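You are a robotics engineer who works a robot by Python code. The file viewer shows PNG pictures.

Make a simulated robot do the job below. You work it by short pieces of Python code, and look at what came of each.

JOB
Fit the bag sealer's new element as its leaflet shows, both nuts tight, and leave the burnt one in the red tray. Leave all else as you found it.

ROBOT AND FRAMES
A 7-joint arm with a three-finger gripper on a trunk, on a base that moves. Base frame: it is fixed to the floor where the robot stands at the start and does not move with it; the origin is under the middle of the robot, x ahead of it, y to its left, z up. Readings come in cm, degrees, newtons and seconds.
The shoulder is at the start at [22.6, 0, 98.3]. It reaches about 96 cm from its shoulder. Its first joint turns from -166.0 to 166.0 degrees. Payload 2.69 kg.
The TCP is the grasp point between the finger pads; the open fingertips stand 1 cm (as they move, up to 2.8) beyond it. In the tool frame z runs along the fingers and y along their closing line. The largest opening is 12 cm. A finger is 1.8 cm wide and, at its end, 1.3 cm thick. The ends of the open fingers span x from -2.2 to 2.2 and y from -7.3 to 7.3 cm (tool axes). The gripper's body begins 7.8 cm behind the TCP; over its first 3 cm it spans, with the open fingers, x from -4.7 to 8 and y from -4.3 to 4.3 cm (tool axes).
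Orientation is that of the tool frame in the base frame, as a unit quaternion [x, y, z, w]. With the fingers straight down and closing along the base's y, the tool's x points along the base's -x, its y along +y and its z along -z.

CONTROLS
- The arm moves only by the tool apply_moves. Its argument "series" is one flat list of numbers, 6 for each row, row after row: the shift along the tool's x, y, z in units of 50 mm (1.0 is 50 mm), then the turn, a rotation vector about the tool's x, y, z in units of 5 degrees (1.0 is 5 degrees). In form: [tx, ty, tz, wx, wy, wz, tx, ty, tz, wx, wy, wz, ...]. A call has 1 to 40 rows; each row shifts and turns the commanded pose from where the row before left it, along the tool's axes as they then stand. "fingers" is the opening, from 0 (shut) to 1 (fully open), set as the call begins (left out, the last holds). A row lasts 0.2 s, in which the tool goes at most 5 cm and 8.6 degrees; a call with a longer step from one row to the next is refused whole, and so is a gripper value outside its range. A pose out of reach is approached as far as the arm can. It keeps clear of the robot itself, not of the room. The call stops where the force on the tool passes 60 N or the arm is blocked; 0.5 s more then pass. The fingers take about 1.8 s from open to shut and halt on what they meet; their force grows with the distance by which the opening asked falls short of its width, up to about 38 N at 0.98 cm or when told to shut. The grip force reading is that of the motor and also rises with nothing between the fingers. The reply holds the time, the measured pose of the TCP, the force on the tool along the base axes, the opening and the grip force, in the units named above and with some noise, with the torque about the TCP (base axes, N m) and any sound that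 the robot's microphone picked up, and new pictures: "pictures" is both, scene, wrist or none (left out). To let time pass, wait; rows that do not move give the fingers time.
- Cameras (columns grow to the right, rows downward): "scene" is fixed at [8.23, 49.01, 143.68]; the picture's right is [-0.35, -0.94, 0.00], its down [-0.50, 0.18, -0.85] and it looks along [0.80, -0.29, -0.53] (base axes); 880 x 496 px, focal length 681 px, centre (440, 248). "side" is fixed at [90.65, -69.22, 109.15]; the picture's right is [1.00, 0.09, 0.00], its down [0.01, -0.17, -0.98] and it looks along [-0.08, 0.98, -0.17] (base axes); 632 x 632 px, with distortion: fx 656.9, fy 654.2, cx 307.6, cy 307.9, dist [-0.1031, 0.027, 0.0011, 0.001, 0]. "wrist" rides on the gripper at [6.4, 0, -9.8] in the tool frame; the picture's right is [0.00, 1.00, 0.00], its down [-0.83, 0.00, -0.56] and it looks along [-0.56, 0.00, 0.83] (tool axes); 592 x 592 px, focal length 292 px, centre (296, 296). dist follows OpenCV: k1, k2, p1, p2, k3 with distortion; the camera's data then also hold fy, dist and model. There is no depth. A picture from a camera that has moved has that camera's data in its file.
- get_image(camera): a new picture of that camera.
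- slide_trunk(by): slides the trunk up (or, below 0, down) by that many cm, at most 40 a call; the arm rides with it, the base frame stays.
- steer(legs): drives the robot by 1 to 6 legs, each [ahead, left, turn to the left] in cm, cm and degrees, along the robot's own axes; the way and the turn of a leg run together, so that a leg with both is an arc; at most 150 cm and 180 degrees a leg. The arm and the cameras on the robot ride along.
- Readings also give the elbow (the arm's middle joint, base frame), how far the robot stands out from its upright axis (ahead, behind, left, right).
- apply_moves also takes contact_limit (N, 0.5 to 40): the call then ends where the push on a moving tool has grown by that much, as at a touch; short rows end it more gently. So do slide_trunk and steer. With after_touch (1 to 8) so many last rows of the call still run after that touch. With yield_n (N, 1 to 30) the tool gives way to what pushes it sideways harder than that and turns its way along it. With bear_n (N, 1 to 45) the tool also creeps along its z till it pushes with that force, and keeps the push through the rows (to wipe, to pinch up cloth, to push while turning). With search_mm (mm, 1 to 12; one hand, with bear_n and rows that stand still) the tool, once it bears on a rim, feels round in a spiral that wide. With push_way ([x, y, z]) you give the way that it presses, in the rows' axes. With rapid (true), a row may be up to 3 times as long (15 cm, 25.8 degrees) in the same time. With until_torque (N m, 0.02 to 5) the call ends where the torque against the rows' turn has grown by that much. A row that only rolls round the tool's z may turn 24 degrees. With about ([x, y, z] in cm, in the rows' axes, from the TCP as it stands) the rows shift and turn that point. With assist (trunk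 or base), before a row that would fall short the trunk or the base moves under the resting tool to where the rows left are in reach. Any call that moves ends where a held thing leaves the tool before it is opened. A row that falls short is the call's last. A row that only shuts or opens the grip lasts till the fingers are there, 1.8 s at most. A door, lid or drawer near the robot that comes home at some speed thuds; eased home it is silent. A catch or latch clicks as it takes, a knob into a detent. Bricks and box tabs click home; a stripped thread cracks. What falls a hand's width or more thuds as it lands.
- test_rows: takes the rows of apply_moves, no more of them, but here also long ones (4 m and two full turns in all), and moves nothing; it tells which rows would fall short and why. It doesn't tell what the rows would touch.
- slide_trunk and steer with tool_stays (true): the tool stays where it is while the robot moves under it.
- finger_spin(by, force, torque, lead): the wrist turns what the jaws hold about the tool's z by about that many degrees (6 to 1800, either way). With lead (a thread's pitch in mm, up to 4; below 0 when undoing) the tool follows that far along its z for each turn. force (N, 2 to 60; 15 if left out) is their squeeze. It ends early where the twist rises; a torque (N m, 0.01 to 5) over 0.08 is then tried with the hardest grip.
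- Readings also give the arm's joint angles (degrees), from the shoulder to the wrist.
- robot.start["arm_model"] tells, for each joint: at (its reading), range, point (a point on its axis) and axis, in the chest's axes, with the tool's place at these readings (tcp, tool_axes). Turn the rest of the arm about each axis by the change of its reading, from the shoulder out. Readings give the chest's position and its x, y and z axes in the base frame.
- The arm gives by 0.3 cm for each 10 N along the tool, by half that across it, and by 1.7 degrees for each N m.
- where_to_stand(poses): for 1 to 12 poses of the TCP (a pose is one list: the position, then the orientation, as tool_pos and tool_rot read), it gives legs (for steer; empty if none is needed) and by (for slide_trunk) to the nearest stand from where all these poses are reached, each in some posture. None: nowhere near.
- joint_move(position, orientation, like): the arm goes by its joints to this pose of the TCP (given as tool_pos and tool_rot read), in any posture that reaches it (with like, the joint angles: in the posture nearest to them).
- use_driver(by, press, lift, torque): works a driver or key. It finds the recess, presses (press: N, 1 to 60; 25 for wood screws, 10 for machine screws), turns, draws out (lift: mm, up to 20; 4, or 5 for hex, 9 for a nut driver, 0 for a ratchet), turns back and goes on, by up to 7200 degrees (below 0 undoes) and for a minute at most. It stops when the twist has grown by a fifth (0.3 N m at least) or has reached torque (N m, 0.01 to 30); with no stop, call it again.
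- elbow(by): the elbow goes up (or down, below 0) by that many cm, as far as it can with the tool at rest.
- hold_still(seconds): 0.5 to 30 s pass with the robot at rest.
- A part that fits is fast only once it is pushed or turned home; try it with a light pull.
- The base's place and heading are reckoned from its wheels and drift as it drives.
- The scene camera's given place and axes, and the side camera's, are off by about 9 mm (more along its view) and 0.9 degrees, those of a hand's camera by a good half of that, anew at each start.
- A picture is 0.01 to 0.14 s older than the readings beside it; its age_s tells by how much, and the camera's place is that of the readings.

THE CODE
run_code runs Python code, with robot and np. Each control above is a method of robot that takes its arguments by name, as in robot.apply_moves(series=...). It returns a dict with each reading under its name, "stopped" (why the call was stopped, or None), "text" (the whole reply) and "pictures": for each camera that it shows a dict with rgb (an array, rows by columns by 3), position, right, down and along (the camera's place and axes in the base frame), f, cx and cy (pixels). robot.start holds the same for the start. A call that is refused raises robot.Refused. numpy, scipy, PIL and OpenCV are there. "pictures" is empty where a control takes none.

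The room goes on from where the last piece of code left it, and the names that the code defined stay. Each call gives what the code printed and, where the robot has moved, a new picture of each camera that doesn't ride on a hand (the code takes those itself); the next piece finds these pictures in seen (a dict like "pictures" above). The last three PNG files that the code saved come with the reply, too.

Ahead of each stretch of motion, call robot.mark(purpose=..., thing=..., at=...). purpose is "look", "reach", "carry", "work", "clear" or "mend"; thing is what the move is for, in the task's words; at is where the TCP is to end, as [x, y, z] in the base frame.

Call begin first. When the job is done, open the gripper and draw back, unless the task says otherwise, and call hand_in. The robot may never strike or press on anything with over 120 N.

Request:
begin()

```text
The code runs in /workdir/runs/start0.
time_s: 0.0
tool_pos: [64.06, -11.72, 93.43]
tool_rot: [0.0, 1.0, 0.0, -0.001]
force: [-0.2, 0.4, 0.5]
torque: [-0.03, 0.0, 0.03]
grip_width: 11.98
finger_force: 0.0
joint angles: [72.2, 100.5, -68.7, 110.3, -72.2, 105.7, -137.4]
elbow: [36.57, -32.49, 106.2]
trunk travel left (down, up): [-56.0, 5.3]
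robot x, y, heading: [-0.33, -0.44, 0.0]
stands out: [69.2, 30.6, 30.6, 39.3]
chest position: [12.68, -0.12, 98.24]
chest axes: [[1.0, 0.0, 0.0], [0.0, 1.0, 0.0], [0.0, 0.0, 1.0]]
at 0 s; pictures: scene, side
```

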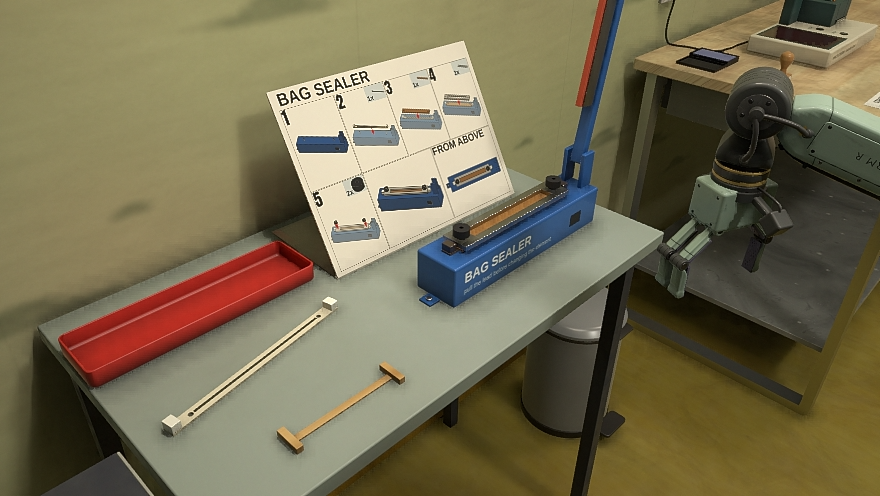

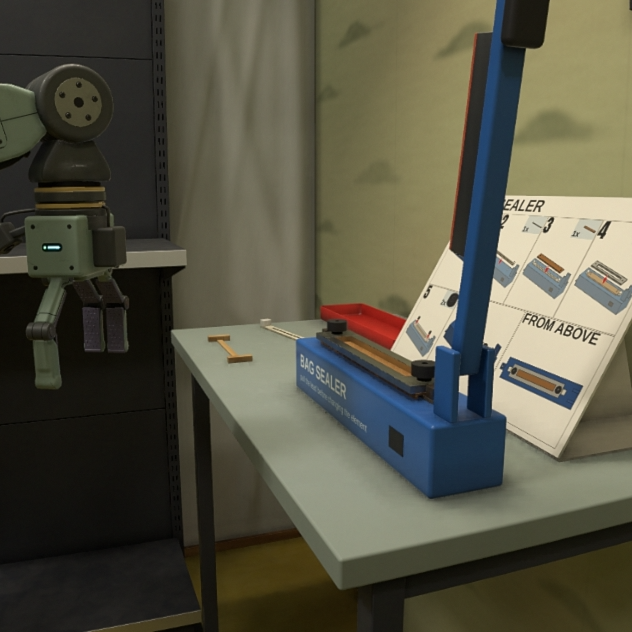

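```python
from PIL import Image
import cv2
print(robot.start.keys())
print(robot.start['arm_model'])
def save(img,name): Image.fromarray(np.asarray(img).astype(np.uint8)).save(name)
def crop(p,box,s,name):
    rgb=p['rgb'] if isinstance(p,dict) else p
    im=Image.fromarray(np.asarray(rgb).astype(np.uint8)).crop(box); im=im.resize((int(im.width*s),int(im.height*s)),Image.LANCZOS); im.save(name)
S0=robot.start['pictures']
for k,v in S0.items(): print(k,{a:b for a,b in v.items() if a!='rgb'})
w=robot.get_image(camera='wrist')
print(w['text'])
W0=w['pictures']['wrist']
print({a:b for a,b in W0.items() if a!='rgb'})
save(W0['rgb'],'w.png')
crop(S0['scene'],(260,30,530,290),4,'a.png')
crop(S0['scene'],(400,130,640,320),5,'b.png')
```

```text
dict_keys(['stopped', 'text', 'time_s', 'tool_pos', 'tool_rot', 'force', 'torque', 'grip_width', 'finger_force', 'joint angles', 'elbow', 'trunk travel left (down, up)', 'robot x, y, heading', 'stands out', 'chest position', 'chest axes', 'pictures', 'arm_model'])
{'at': [72.24, 100.52, -68.75, 110.34, -72.16, 105.7, -137.44], 'range': [[-164.0, 164.0], [-66.0, 124.0], [-147.0, 147.0], [2.0, 147.0], [-164.0, 164.0], [-115.0, 115.0], [-172.0, 172.0]], 'point': [[10.0, 0.0, 10.0], [10.0, 0.0, 0.0], [13.24, -10.11, 1.97], [23.86, -32.48, 7.83], [34.08, -27.66, 11.99], [51.44, -11.72, 18.61], [51.44, -11.72, 11.61]], 'axis': [[0.0, 0.0, -1.0], [-0.9524, -0.305, 0.0], [0.2998, -0.9364, 0.1825], [-0.397, 0.0515, 0.9164], [0.7091, 0.651, 0.2707], [-0.6763, 0.7367, 0.0], [0.0, 0.0001, -1.0]], 'slides': [False, False, False, False, False, False, False], 'tcp': [51.44, -11.72, -4.93], 'tool_axes': [[-1.0, 0.0001, 0.0], [0.0001, 1.0, 0.0001], [0.0, 0.0001, -1.0]]}
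scene {'position': array([  8.23,  49.01, 143.68]), 'right': array([-0.3455, -0.9384,  0.    ]), 'down': array([-0.498 ,  0.1834, -0.8476]), 'along': array([ 0.7953, -0.2929, -0.5307]), 'f': 681.4, 'cx': 440.0, 'cy': 248.0, 'age_s': 0.031}
wrist {'position': array([ 57.58, -11.85, 103.16]), 'right': array([-0.0039,  1.    , -0.0011]), 'down': array([0.8309, 0.0039, 0.5564]), 'along': array([ 0.5564,  0.0012, -0.8309]), 'f': 291.9, 'cx': 296.0, 'cy': 296.0, 'age_s': 0.034}
side {'position': array([ 90.65, -69.22, 109.15]), 'right': array([0.9964, 0.0851, 0.    ]), 'down': array([ 0.0148, -0.1737, -0.9847]), 'along': array([-0.0838,  0.9811, -0.1744]), 'f': 656.9, 'cx': 307.6, 'cy': 307.9, 'fy': 654.2, 'dist': array([-0.1031,  0.027 ,  0.0011,  0.001 ,  0.    ]), 'model': 'radial', 'age_s': 0.026}
taken
{'position': array([ 57.58, -11.85, 103.16]), 'right': array([-0.0039,  1.    , -0.0011]), 'down': array([0.8309, 0.0039, 0.5564]), 'along': array([ 0.5564,  0.0012, -0.8309]), 'f': 291.9, 'cx': 296.0, 'cy': 296.0, 'age_s': 0.034}
at 0 s; pictures: w.png, a.png, b.png
```

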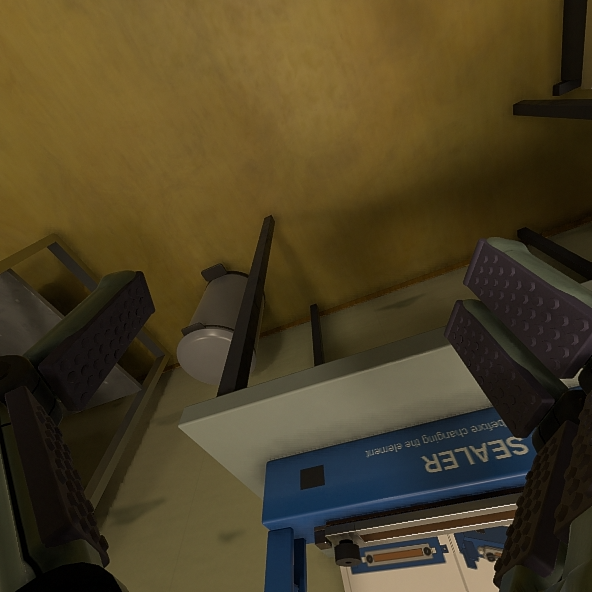

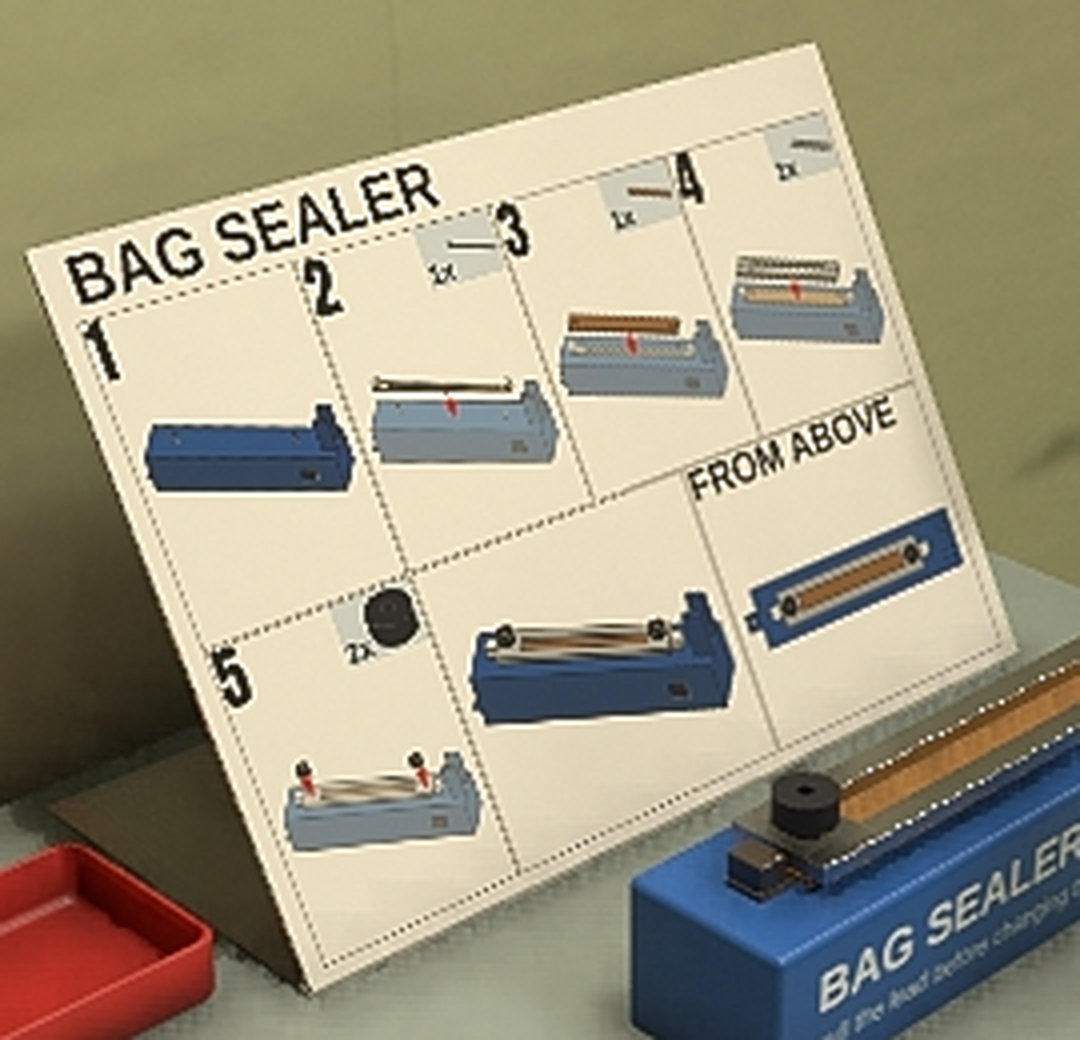

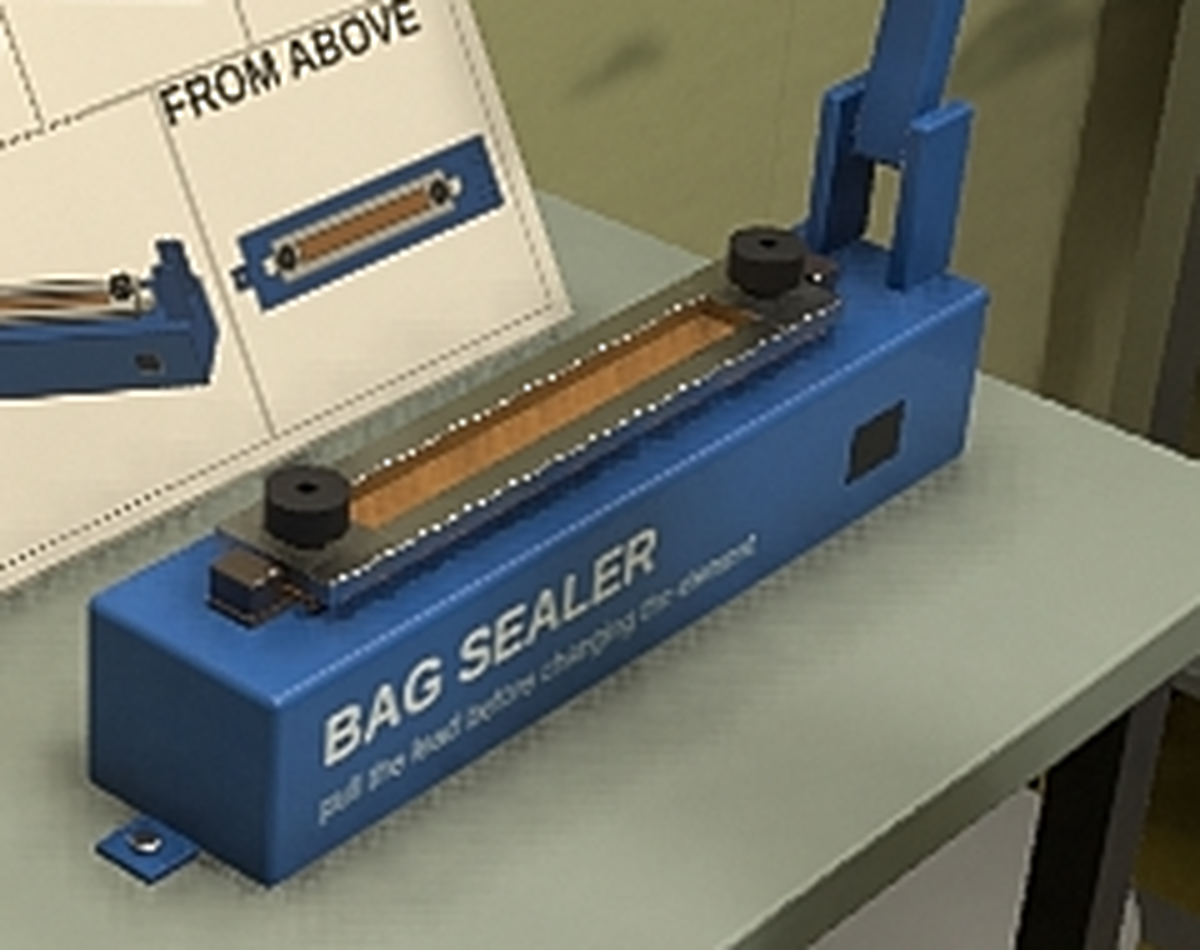

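```python
def avg(cam,n=8):
    ims=[]
    for i in range(n):
        p=robot.get_image(camera=cam)['pictures'][cam]; ims.append(p['rgb'].astype(float))
    q=dict(p); q['rgb']=np.mean(ims,0).round().astype(np.uint8); return q
SC=avg('scene'); SD=avg('side'); W0=avg('wrist')
crop(SC,(140,280,430,470),4.5,'a.png')
crop(SD,(280,180,632,510),3.5,'b.png')
crop(W0,(240,400,560,592),4,'c.png')
```

```text
at 0 s; pictures: a.png, b.png, c.png
```

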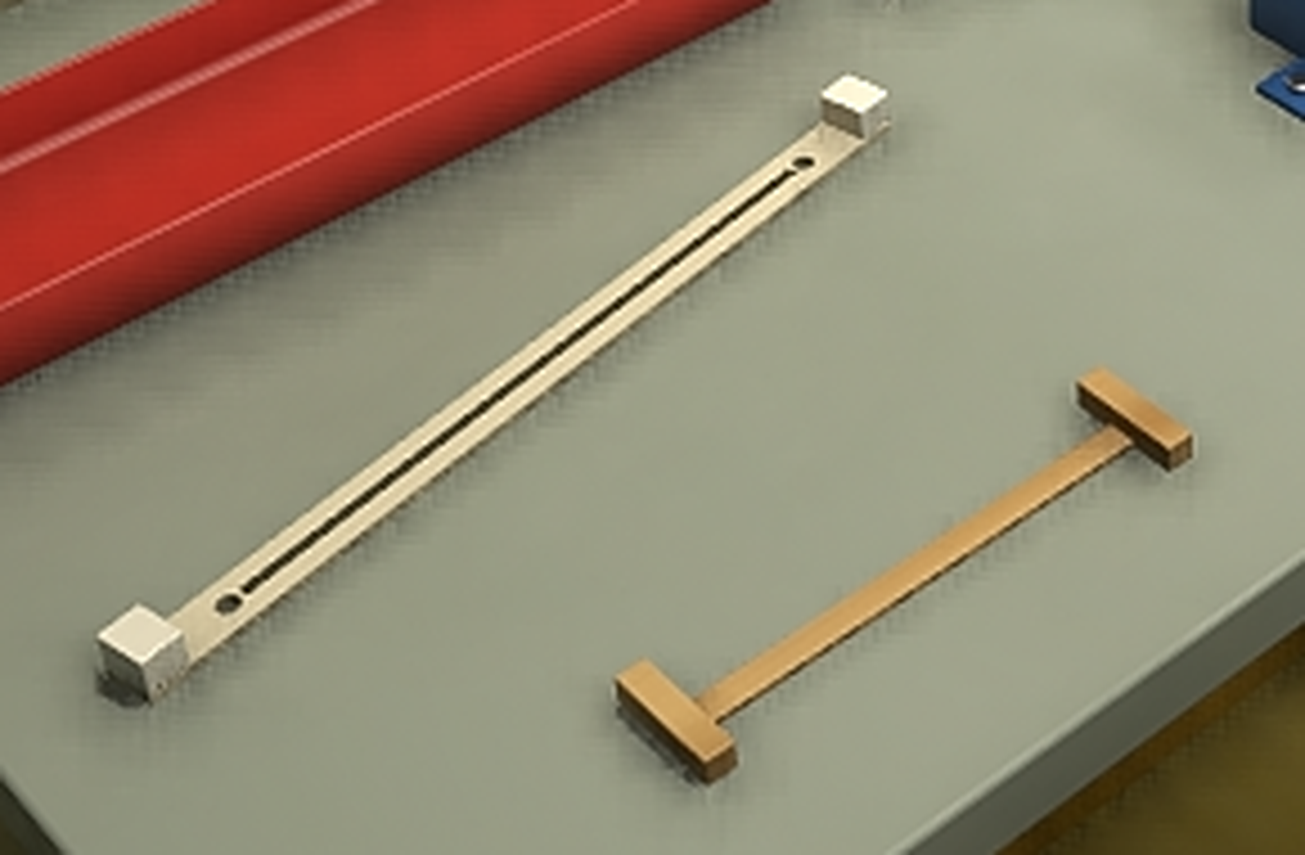

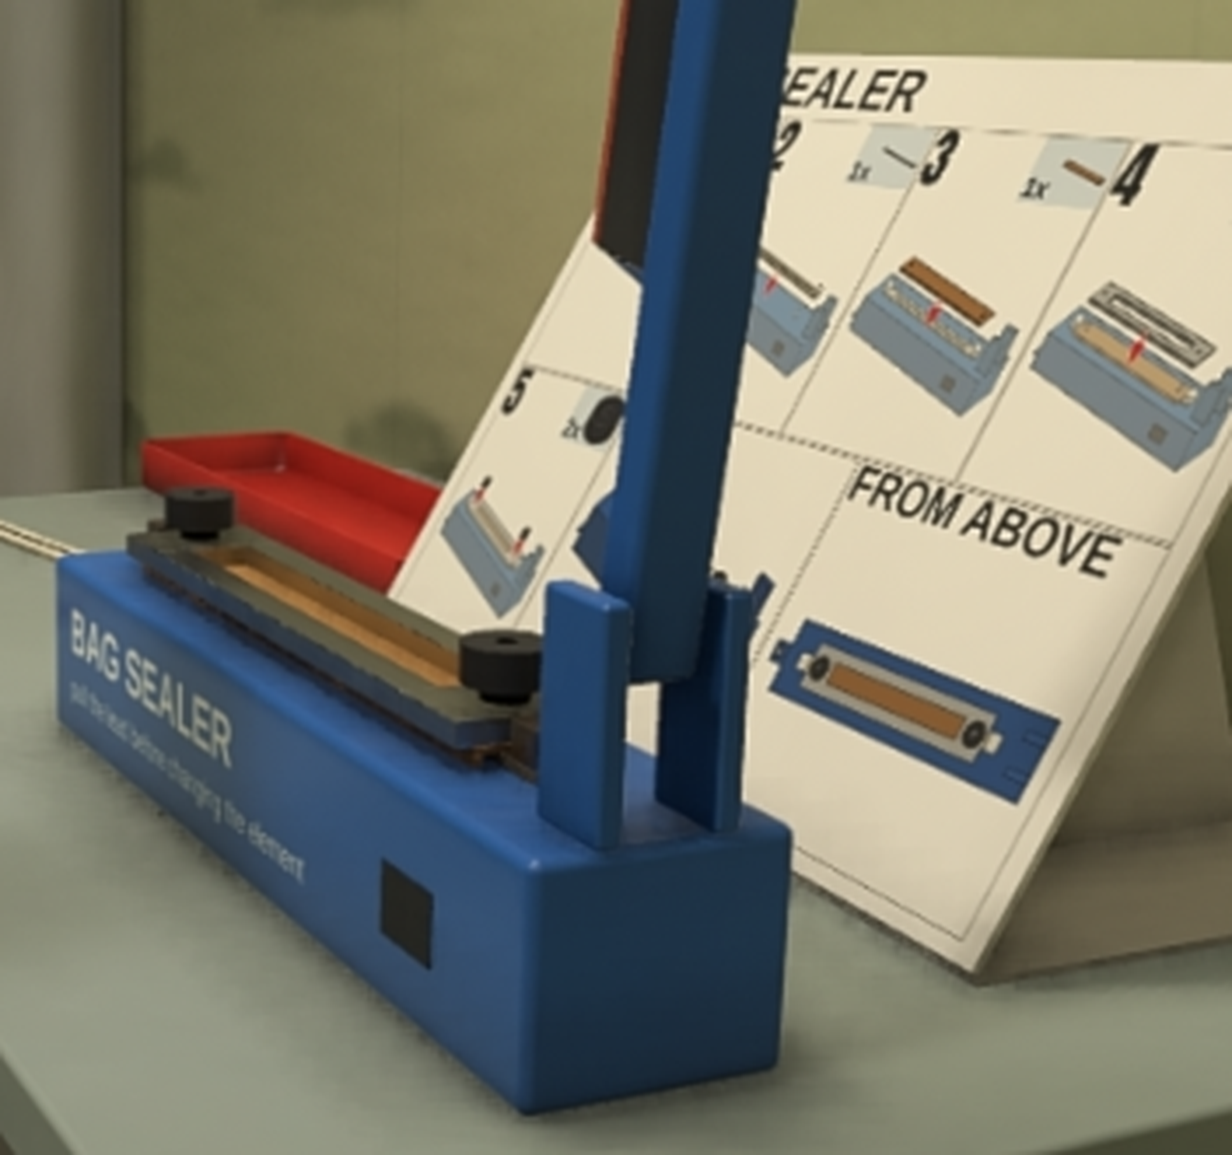

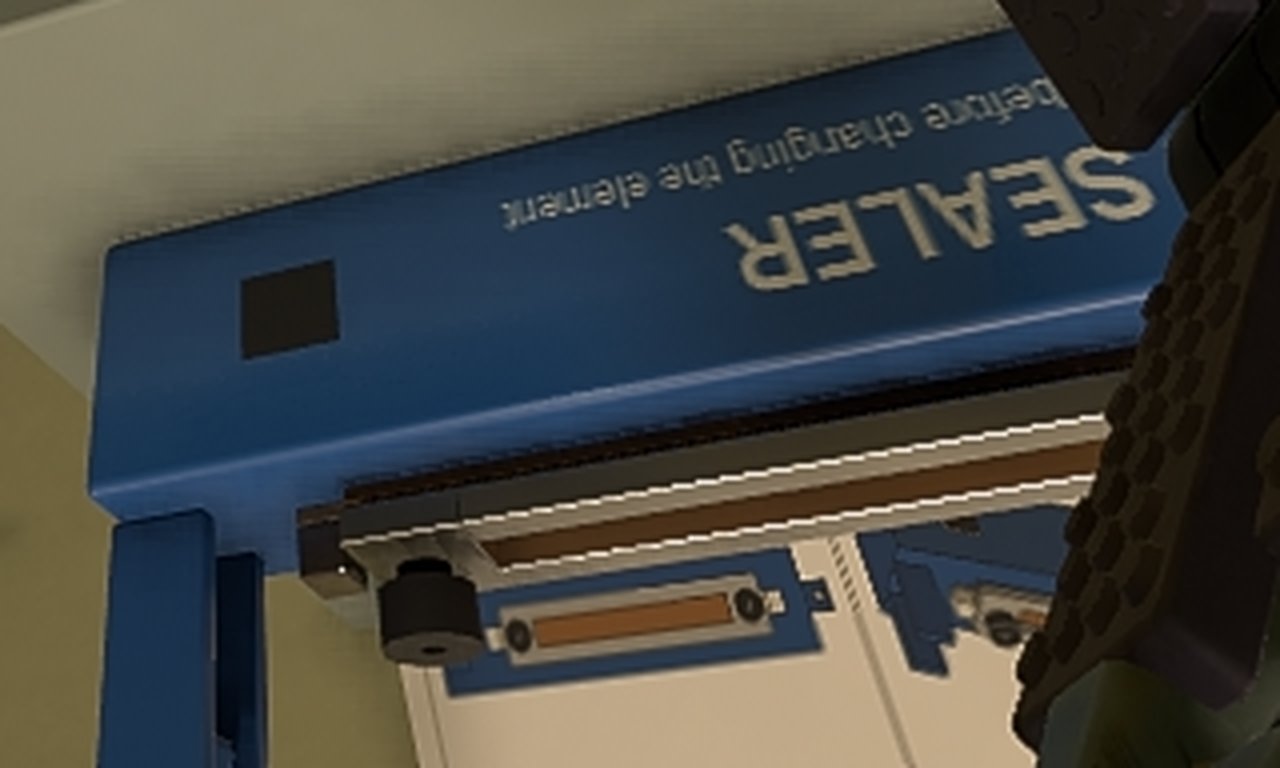

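```python
from scipy.spatial.transform import Rotation as Rot
from scipy.optimize import least_squares
np.set_printoptions(precision=2,suppress=True,linewidth=160)
def camR(p): return np.stack([p['right'],p['down'],p['along']],1)
def ray(p,uv):
    if 'dist' in p:
        K=np.array([[p['f'],0,p['cx']],[0,p['fy'],p['cy']],[0,0,1]])
        x=cv2.undistortPoints(np.array([[uv]],float),K,np.array(p['dist']))[0,0]
    else: x=np.array([(uv[0]-p['cx'])/p['f'],(uv[1]-p['cy'])/p['f']])
    d=camR(p)@np.array([x[0],x[1],1]); return np.array(p['position'],float),d/np.linalg.norm(d)
def proj(p,X):
    X=np.atleast_2d(X); c=(X-p['position'])@camR(p); x=c[:,:2]/c[:,2:]
    if 'dist' in p:
        k1,k2,p1,p2,k3=p['dist']; r2=(x**2).sum(1); a,b=x[:,0],x[:,1]
        s=1+k1*r2+k2*r2**2+k3*r2**3
        x=np.stack([a*s+2*p1*a*b+p2*(r2+2*a*a),b*s+p1*(r2+2*b*b)+2*p2*a*b],1)
    o=np.stack([x[:,0]*p['f']+p['cx'],x[:,1]*p.get('fy',p['f'])+p['cy']],1)
    return o if len(o)>1 else o[0]
def tri(obs):
    A=np.zeros((3,3));b=np.zeros(3)
    for p,uv in obs:
        o,d=ray(p,uv);M=np.eye(3)-np.outer(d,d);A+=M;b+=M@o
    X=np.linalg.solve(A,b); return X,[np.round(proj(p,X)-uv,1) for p,uv in obs]
def onz(p,uv,z):
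    o,d=ray(p,uv); return o+d*(z-o[2])/d[2]
sc=lambda x,y:(400+x/5,130+y/5)
sd=lambda x,y:(280+x/3.5,180+y/3.5)
w0=lambda x,y:(240+x/4,400+y/4)
F={'nutL':[(SC,sc(307,487)),(SD,sd(199,493))],
'nutR':[(SC,sc(767,243)),(SD,sd(506,640)),(W0,w0(434,650))],
'topFL':[(SC,sc(277,700)),(SD,sd(58,558))],
'botFL':[(SC,sc(270,886)),(SD,sd(58,724))],
'topFR':[(SC,sc(988,292)),(SD,sd(532,866)),(W0,w0(90,494))],
'botFR':[(SC,sc(964,452)),(SD,sd(527,1116)),(W0,w0(106,248))],
'sock':[(SC,sc(875,442)),(SD,sd(407,914)),(W0,w0(289,310))],
'tabFR':[(SC,(663,232)),(SD,(342,562)),(W0,(179,426))],
'tabFL':[(SD,(171,331))],
}
for k,v in F.items():
    if len(v)>1: print(k,*tri(v))
```

```text
nutL [87.61 16.19 92.8 ] [array([1.6, 4. ]), array([ 2.8, -3.8])]
nutR [97.67 -5.31 92.87] [array([6.6, 1.1]), array([ 8.3, -4.4]), array([ 8. , -5.4])]
topFL [82.01 19.2  89.49] [array([2.2, 4.4]), array([ 3.2, -3.7])]
botFL [82.11 19.18 82.73] [array([2.8, 4.9]), array([ 4. , -4.2])]
topFR [ 97.6  -14.52  89.49] [array([7.7, 0.8]), array([ 9.4, -4.9]), array([ 9.1, -5. ])]
botFR [ 97.81 -14.66  82.76] [array([7.8, 1.7]), array([10. , -4.1]), array([ 7.6, -2.2])]
sock [94.97 -8.87 85.88] [array([7.3, 1.4]), array([ 9.4, -3.9]), array([ 7.4, -3.4])]
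tabFR [ 90.34 -24.76  82.4 ] [array([10.1,  1.9]), array([12.2, -5.5]), array([ 9.9, -1.5])]
at 0 s; pictures: none, as the robot has not moved
```

```python
crop(SC,(520,0,820,310),3.5,'a.png')
crop(SD,(400,0,600,440),2.5,'b.png')
crop(SD,(0,50,200,400),3,'c.png')
u=np.array([-0.424,0.906,0]);n=np.array([0.906,0.424,0])
def un(X): return np.array([X@n,X@u,X[2]])
for k,uv,z in [('newA',(140+853/4.5,280+92/4.5),84.2),('newB',(140+138/4.5,280+635/4.5),84.2),('holeA',(140+803/4.5,280+163/4.5),82.9),('holeB',(140+229/4.5,280+603/4.5),82.9),
 ('orA',(392,372),83.5),('orB',(290,438),83.5),('tray1',(59,338),85),('tray2',(91,374),85),('tray3',(314,263),85),('tray4',(279,240),85),('leafL',(338,278),82.6),('leafR',(514,193),82.6),('tabBL',(36,326),82.6),('tabF',(300,496),82.6),('tabL',(175,496),82.6)]:
    X=onz(SC,uv,z);print(k,X,un(X))
for k,v in F.items():
    if len(v)>1: print(k,un(tri(v)[0]))
```

```text
newA [89.37 36.37 84.2 ] [96.39 -4.95 84.2 ]
newB [72.44 58.94 84.2 ] [90.62 22.69 84.2 ]
holeA [87.92 38.43 82.9 ] [95.95 -2.46 82.9 ]
holeB [74.21 56.83 82.9 ] [91.33 20.02 82.9 ]
orA [72.28 32.02 83.5 ] [79.06 -1.64 83.5 ]
orB [65.7  46.25 83.5 ] [79.13 14.05 83.5 ]
tray1 [92.48 72.39 85.  ] [114.48  26.37  85.  ]
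tray2 [83.36 67.93 85.  ] [104.33  26.2   85.  ]
tray3 [98.83 36.69 85.  ] [105.1   -8.66  85.  ]
tray4 [107.71  40.75  85.  ] [114.86  -8.75  85.  ]
leafL [96.95 33.49 82.6 ] [102.04 -10.77  82.6 ]
leafR [113.66  -5.11  82.6 ] [100.81 -52.82  82.6 ]
tabBL [100.    76.69  82.6 ] [123.12  27.08  82.6 ]
tabF [58.09 46.58 82.6 ] [72.38 17.57 82.6 ]
tabL [62.7  59.11 82.6 ] [81.87 26.97 82.6 ]
nutL [ 86.24 -22.48  92.8 ]
nutR [ 86.23 -46.22  92.87]
topFL [ 82.44 -17.37  89.49]
botFL [ 82.53 -17.44  82.73]
topFR [ 82.27 -54.54  89.49]
botFR [ 82.4  -54.75  82.76]
sock [ 82.28 -48.31  85.88]
tabFR [ 71.35 -60.73  82.4 ]
at 0 s; pictures: a.png, b.png, c.png
```

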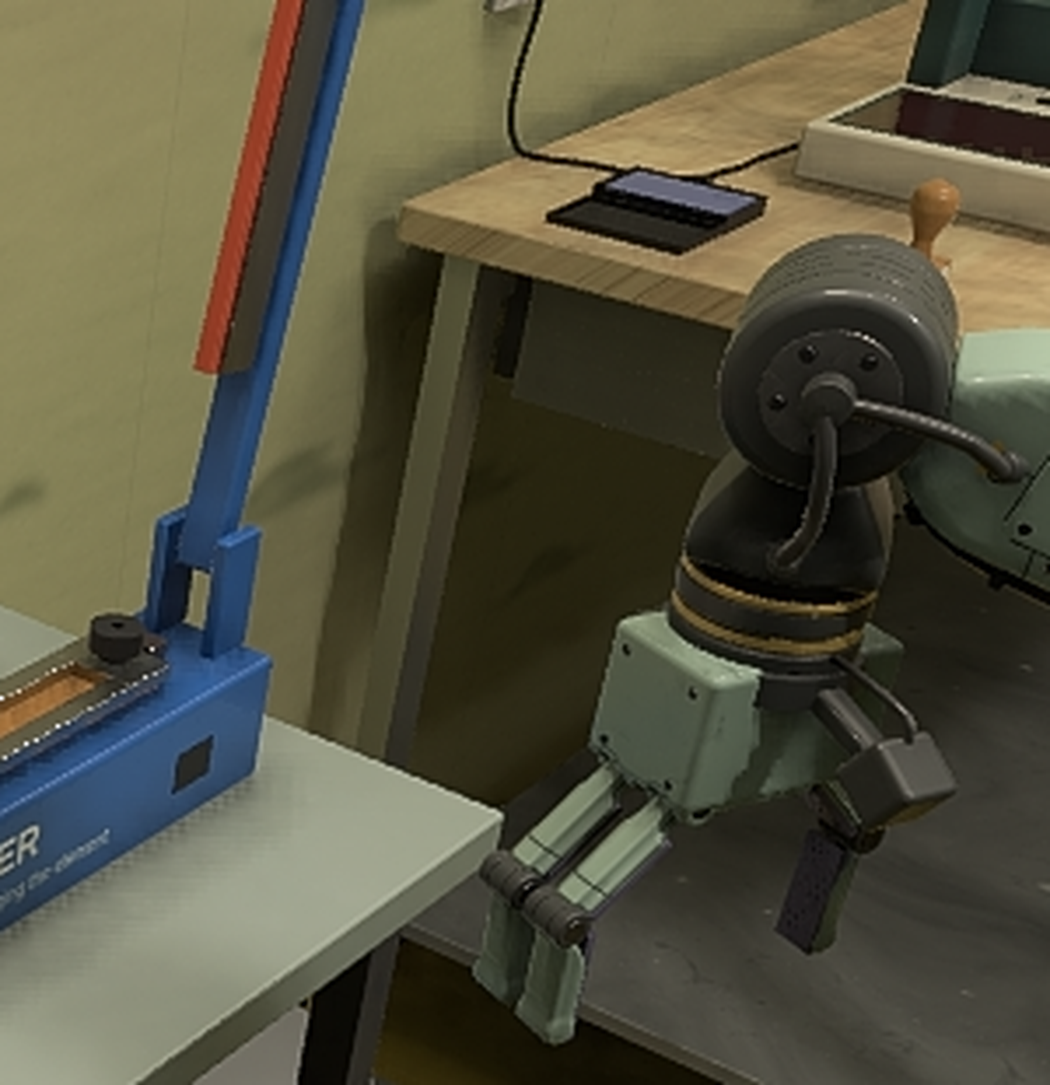

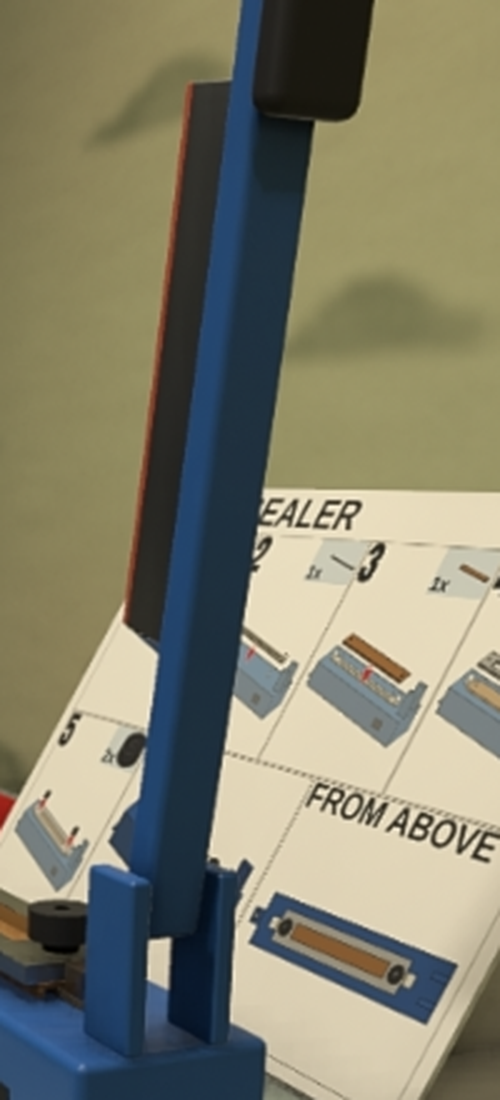

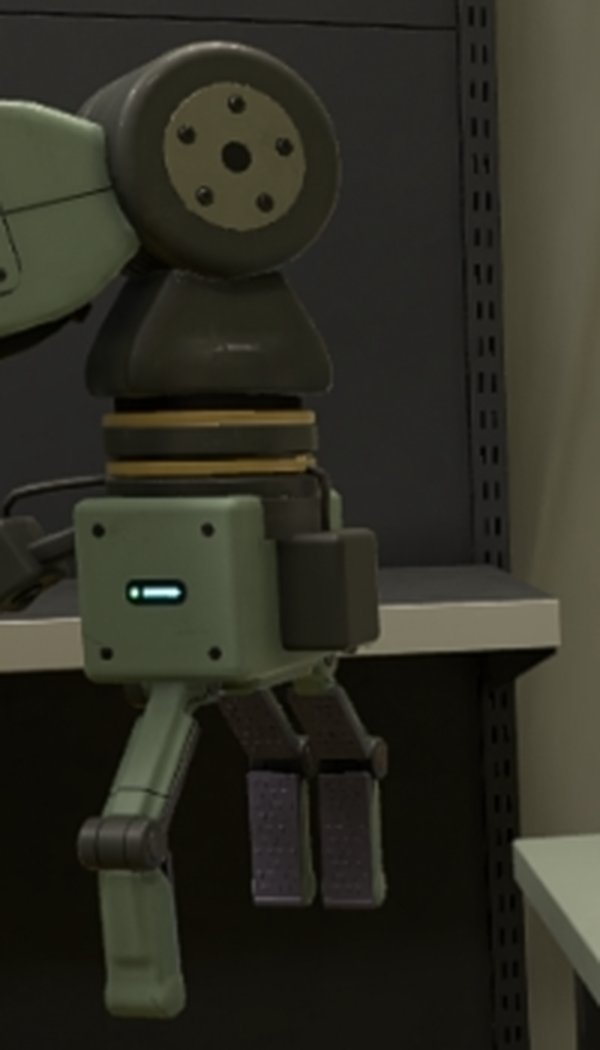

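```python
def onplane(p,uv,nn,c):
    o,d=ray(p,uv); return o+d*(c-o@nn)/(d@nn)
s2=lambda x,y:(520+x/3.5,y/3.5)
X=onz(SC,s2(116,625),93.1); print('nutR',un(X)); n0=X@n
for k,uv,dn in [('padlow',s2(206,372),0),('padhigh',s2(290,0),0),('cheek top front',s2(222,545),-2),('cheek bot',s2(214,658),-2.2)]:
    print(k,un(onplane(SC,uv,n,n0+dn)))
def quat(yaw): # yaw=0: tool x along base -x
    return (Rot.from_euler('z',yaw,degrees=True)*Rot.from_quat([0,1,0,0])).as_quat()
def P(a,b,z): return n*a+u*b+np.array([0,0,z])
poses=[list(P(*x))+list(quat(y)) for x,y in [((86,-46,94),25),((86,-46,104),25),((86,-22,104),25),((86,-34,105),-65),((93.6,9,85),-55),((109.5,9,86),-65),((109.5,9,95),-65),((77,-34,85),-65)]]
print(robot.where_to_stand(poses=poses))
```

```text
nutR [ 87.02 -45.36  93.1 ]
padlow [ 87.02 -50.67 104.31]
padhigh [ 87.02 -54.   120.45]
cheek top front [ 85.02 -50.63  96.19]
cheek bot [ 84.82 -50.83  90.14]
{'stopped': None, 'text': 'legs: [[37.5, 15.0, 0.0]]\nby: 0.0', 'legs': [[37.5, 15.0, 0.0]], 'by': 0.0, 'pictures': {}}
at 0 s; pictures: scene, side
```

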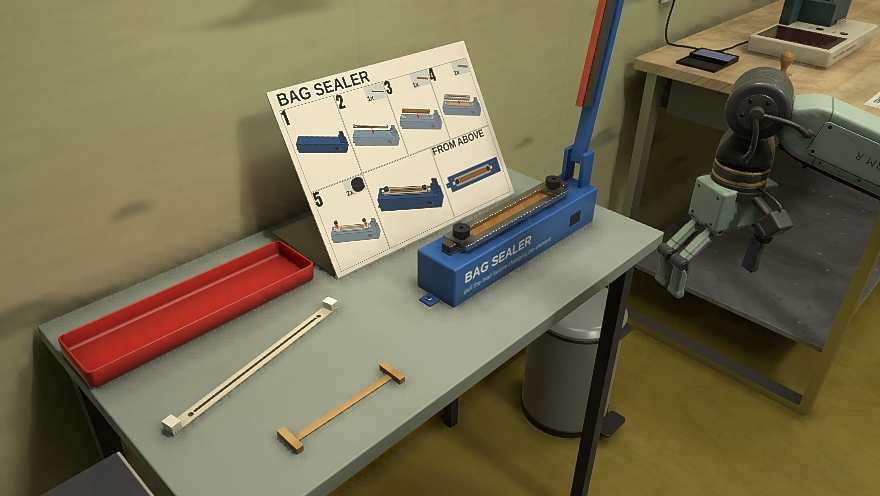

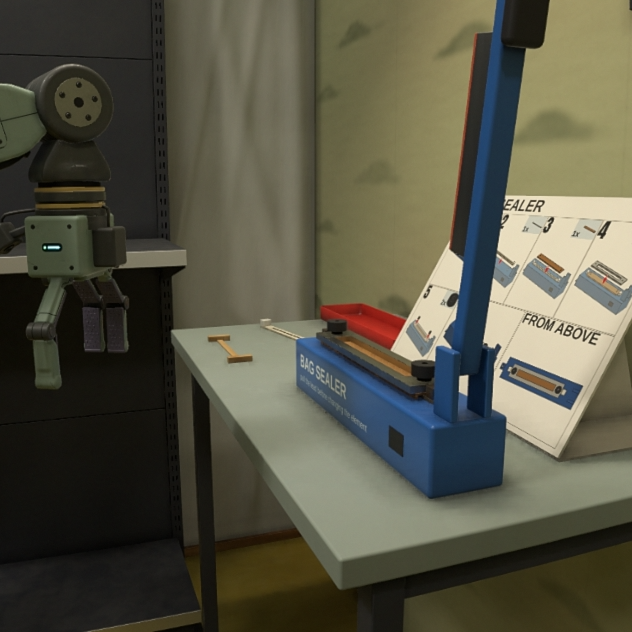

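```python
from scipy.spatial.transform import Slerp
LOG=[]
st={'r':robot.start}
def upd(r,show=True):
    if 'tool_pos' in r: st['r']=r
    LOG.append(r)
    if show: brief(r)
    return r
def pose(r=None):
    r=r or st['r']; return np.array(r['tool_pos'],float),Rot.from_quat(r['tool_rot'])
DOWN=Rot.from_quat([0,1,0,0])
def ypr(R): return (R*DOWN.inv()).as_euler('ZYX',degrees=True)
def brief(r):
    p,R=pose(r); print('t',r['time_s'],'pos',p,'un',un(p),'ypr',ypr(R),'F',r['force'],'T',r['torque'],'w',r['grip_width'],'ff',r['finger_force'],'stop',r['stopped'], {k:r[k] for k in r if 'sound' in k or 'heard' in k})
def RY(yaw,pitch=0,roll=0): return Rot.from_euler('ZYX',[yaw,pitch,roll],degrees=True)*DOWN
def rows_from(poses,p0=None,R0=None):
    if p0 is None: p0,R0=pose()
    out=[]
    for p,R in poses:
        out+=list(R0.inv().apply(p-p0)/5)+list((R0.inv()*R).as_rotvec(degrees=True)/5); p0,R0=p,R
    return [float(x) for x in out]
def plan(wps,R1=None,v=3.5,w=8.0,rad=2.5,acc=1.2,rspan=(0,1),p0=None,R0=None):
    # flowing path through corner points, eased at both ends
    if p0 is None: p0,R0=pose()
    if R1 is None: R1=R0
    pts=[p0]+[np.array(x,float) for x in wps]; d=[pts[0]]
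    for i in range(1,len(pts)-1):
        a,b,c=pts[i-1:i+2]; la,lc=np.linalg.norm(a-b),np.linalg.norm(c-b)
        s=b+(a-b)/la*min(rad,la/2); e=b+(c-b)/lc*min(rad,lc/2)
        d+=[(1-t)**2*s+2*t*(1-t)*b+t*t*e for t in np.linspace(0,1,12)]
    d=np.array(d+[pts[-1]]); s=np.r_[0,np.cumsum(np.linalg.norm(np.diff(d,axis=0),axis=1))]; L=s[-1]
    ang=np.degrees((R0.inv()*R1).magnitude()); rv=(R0.inv()*R1).as_rotvec()
    for N in range(1,80):
        k=np.arange(N); ramp=max(v/acc,1); sp=np.minimum(1,np.minimum(k+0.7,N-k-0.3)/ramp); sp/=sp.sum()
        if sp.max()*L<=v and sp.max()*ang/(rspan[1]-rspan[0])<=w and sp[0]*L<=acc: break
    f=np.cumsum(sp)
    return [(np.array([np.interp(x*L,s,d[:,j]) for j in range(3)]),R0*Rot.from_rotvec(rv*np.clip((x-rspan[0])/(rspan[1]-rspan[0]),0,1))) for x in f]
def go(wps,R1=None,fingers=None,still=0,pk={},**kw):
    ser=rows_from(plan(wps,R1,**pk))+[0.0]*6*still
    if fingers is not None: kw['fingers']=float(fingers)
    return upd(robot.apply_moves(series=ser,**kw))
V={}
def shot(name,n=6,cams=('wrist',)):
    for c in cams:
        q=avg(c,n); q['r']=st['r']; V[name+('' if c=='wrist' else '_'+c)]=q
    return V.get(name)
print(robot.test_rows(series=rows_from(plan([[57,-16,103]],RY(0))))['text'])
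robot.mark(purpose='reach',thing='left nut',at=[float(x) for x in P(84,-28,103)])
go([[57,-16,103]],RY(0))
r=upd(robot.steer(legs=[[29.6,-5.5,25]])); print(r['text'])
q=shot('v1',cams=('wrist','scene','side')); crop(np.rot90(q['rgb'],2),(0,0,592,592),2,'a.png')
print({a:b for a,b in q.items() if a not in('rgb','r')})
```

```text
every row is in reach
t 1.6 pos [ 57.07 -16.1  102.9 ] un [ 44.88 -38.78 102.9 ] ypr [0.   0.   0.11] F [-0.1, 0.0, -0.3] T [0.0, 0.01, -0.03] w 11.98 ff 0.0 stop None {}
t 3.9 pos [ 88.61  10.44 102.88] un [ 84.71 -28.11 102.88] ypr [24.96  0.02 -0.11] F [0.6, -0.8, 0.8] T [-0.02, 0.03, 0.02] w 11.98 ff 0.0 stop None {}
time_s: 3.9
tool_pos: [88.61, 10.44, 102.88]
tool_rot: [-0.216, 0.976, -0.001, 0.0]
force: [0.6, -0.8, 0.8]
torque: [-0.02, 0.03, 0.02]
grip_width: 11.98
finger_force: 0.0
joint angles: [85.9, 110.6, -59.1, 109.5, -58.5, 109.7, -145.1]
elbow: [69.28, -17.05, 112.65]
trunk travel left (down, up): [-55.9, 5.4]
robot x, y, heading: [29.79, 1.38, 24.8]
stands out: [62.1, 30.6, 30.6, 40.2]
chest position: [41.53, 6.22, 98.26]
chest axes: [[0.9072, 0.4208, -0.0002], [-0.4208, 0.9072, -0.0001], [0.0002, 0.0002, 1.0]]
{'position': array([ 82.78,   7.51, 112.73]), 'right': array([-0.43,  0.91,  0.  ]), 'down': array([0.75, 0.35, 0.56]), 'along': array([ 0.5 ,  0.24, -0.83]), 'f': 291.9, 'cx': 296.0, 'cy': 296.0, 'age_s': 0.04}
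at 4 s; pictures: scene, side, a.png
```

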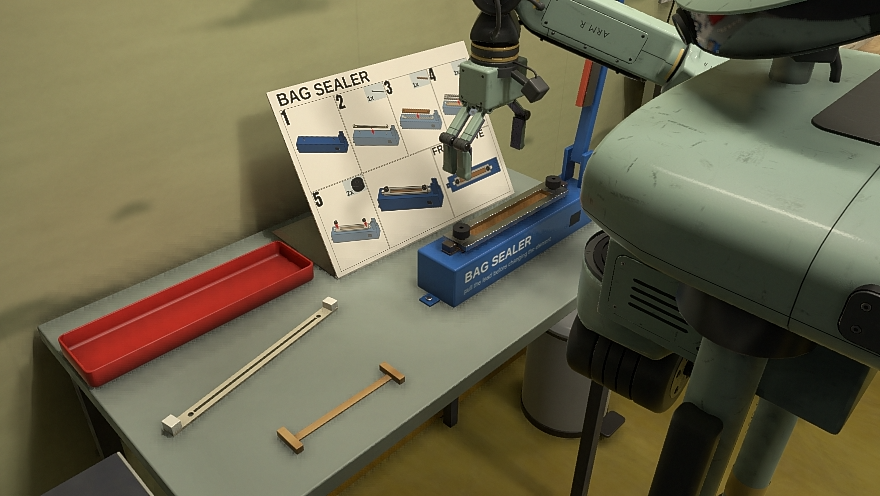

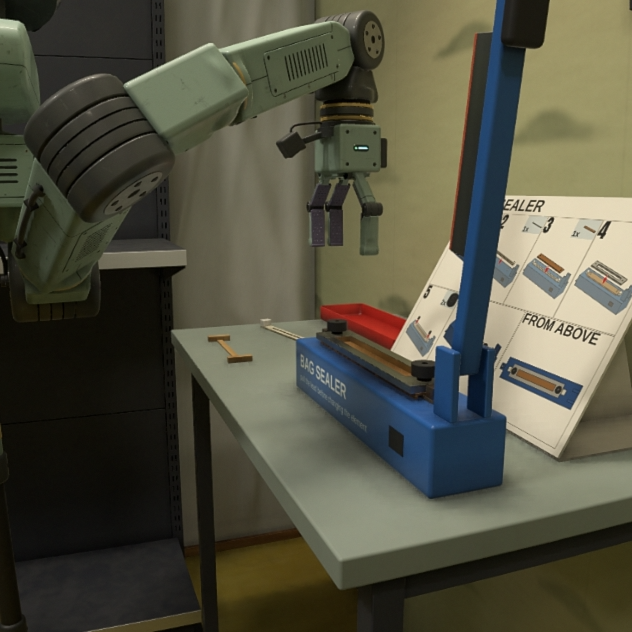

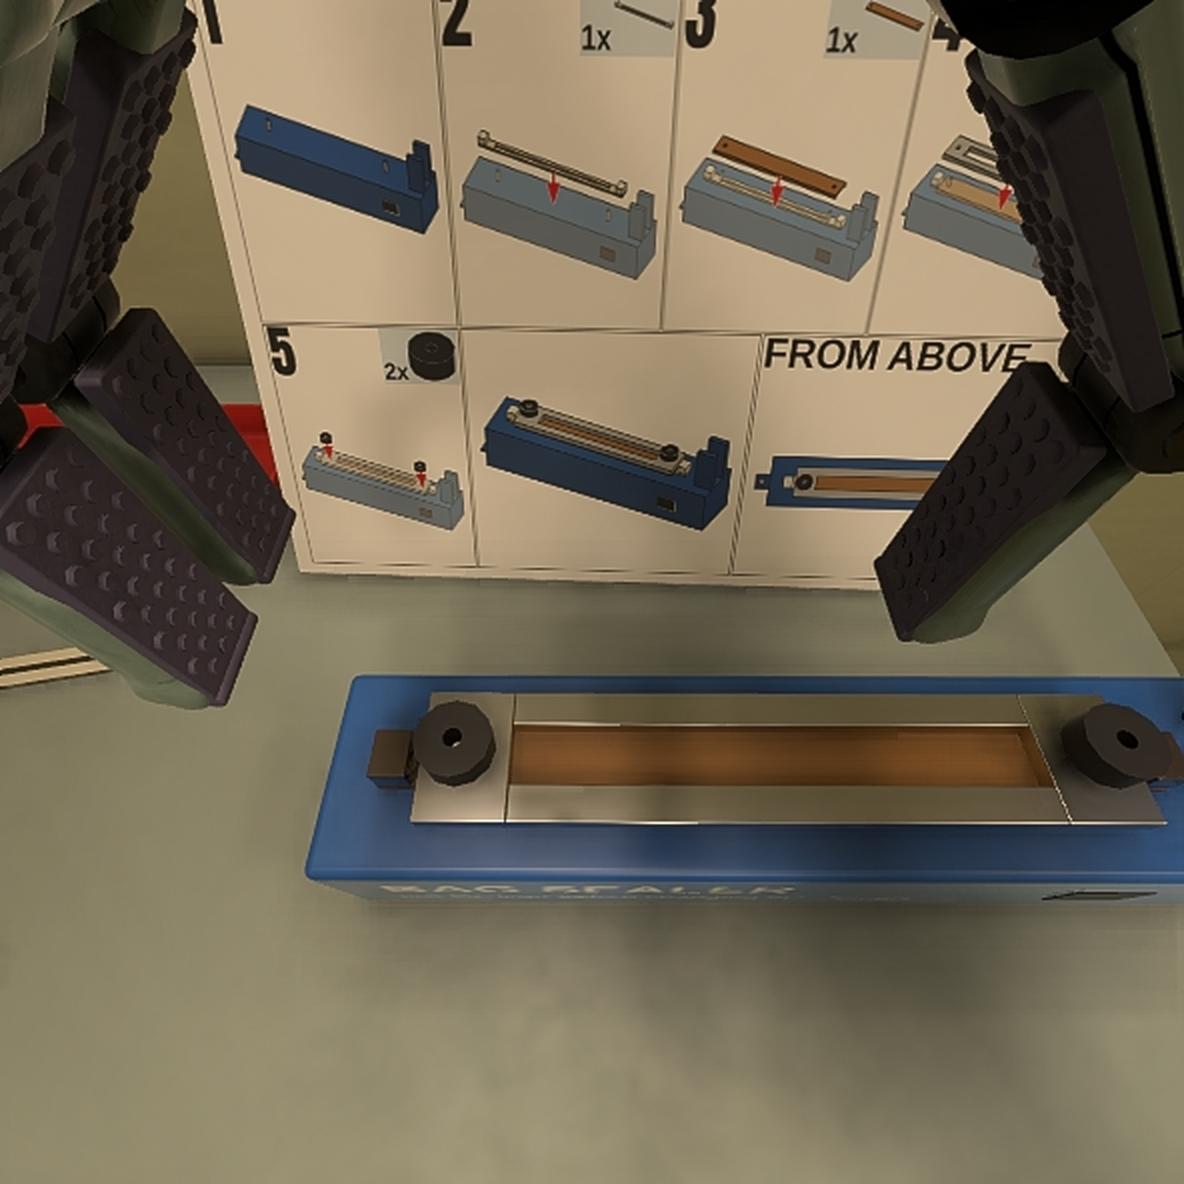

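```python
np.set_printoptions(precision=3,suppress=True,linewidth=160)
for i in range(4):
    g=robot.get_image(camera='wrist'); p=g['pictures']['wrist']; print(g.keys() if i==0 else '',p['position'],np.array(p['right'])*10,np.array(p['along'])*10)
for i in range(3):
    r=upd(robot.hold_still(seconds=0.5)); p=robot.get_image(camera='wrist')['pictures']['wrist']; t,R=pose()
    print(p['position'],R.inv().apply(p['position']-t),R.inv().apply(p['right']),R.inv().apply(p['along']))
im=np.rot90(V['v1']['rgb'],2)
crop(im,(100,0,530,290),3,'a.png')
```

```text
dict_keys(['stopped', 'text', 'taken', 'pictures']) [ 82.78   7.51 112.73] [-4.251  9.052  0.009] [ 5.021  2.367 -8.318]
 [ 82.78   7.51 112.73] [-4.251  9.052  0.009] [ 5.021  2.367 -8.318]
 [ 82.78   7.51 112.73] [-4.251  9.052  0.009] [ 5.021  2.367 -8.318]
 [ 82.78   7.51 112.73] [-4.251  9.052  0.009] [ 5.021  2.367 -8.318]
t 4.4 pos [ 88.66  10.45 102.89] un [ 84.757 -28.124 102.89 ] ypr [24.958  0.025 -0.112] F [-0.2, -0.8, -1.0] T [-0.01, -0.02, -0.01] w 11.98 ff 0.0 stop None {}
[ 82.82   7.52 112.74] [ 6.535 -0.211 -9.847] [ 0.004  1.    -0.003] [-0.556  0.005  0.831]
t 4.9 pos [ 88.57  10.35 102.93] un [ 84.633 -28.177 102.93 ] ypr [24.958  0.025 -0.112] F [-0.5, 0.0, 0.7] T [-0.03, 0.03, 0.02] w 11.98 ff 0.0 stop None {}
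[ 82.83   7.52 112.74] [ 6.402 -0.163 -9.807] [ 0.004  1.    -0.003] [-0.556  0.005  0.831]
t 5.4 pos [ 88.56  10.35 102.93] un [ 84.624 -28.172 102.93 ] ypr [24.958  0.025 -0.112] F [0.2, -0.6, 1.3] T [0.0, 0.01, 0.03] w 11.98 ff 0.1 stop None {}
[ 82.83   7.52 112.74] [ 6.393 -0.167 -9.807] [ 0.004  1.    -0.003] [-0.556  0.005  0.831]
at 5 s; pictures: scene, side, a.png
```

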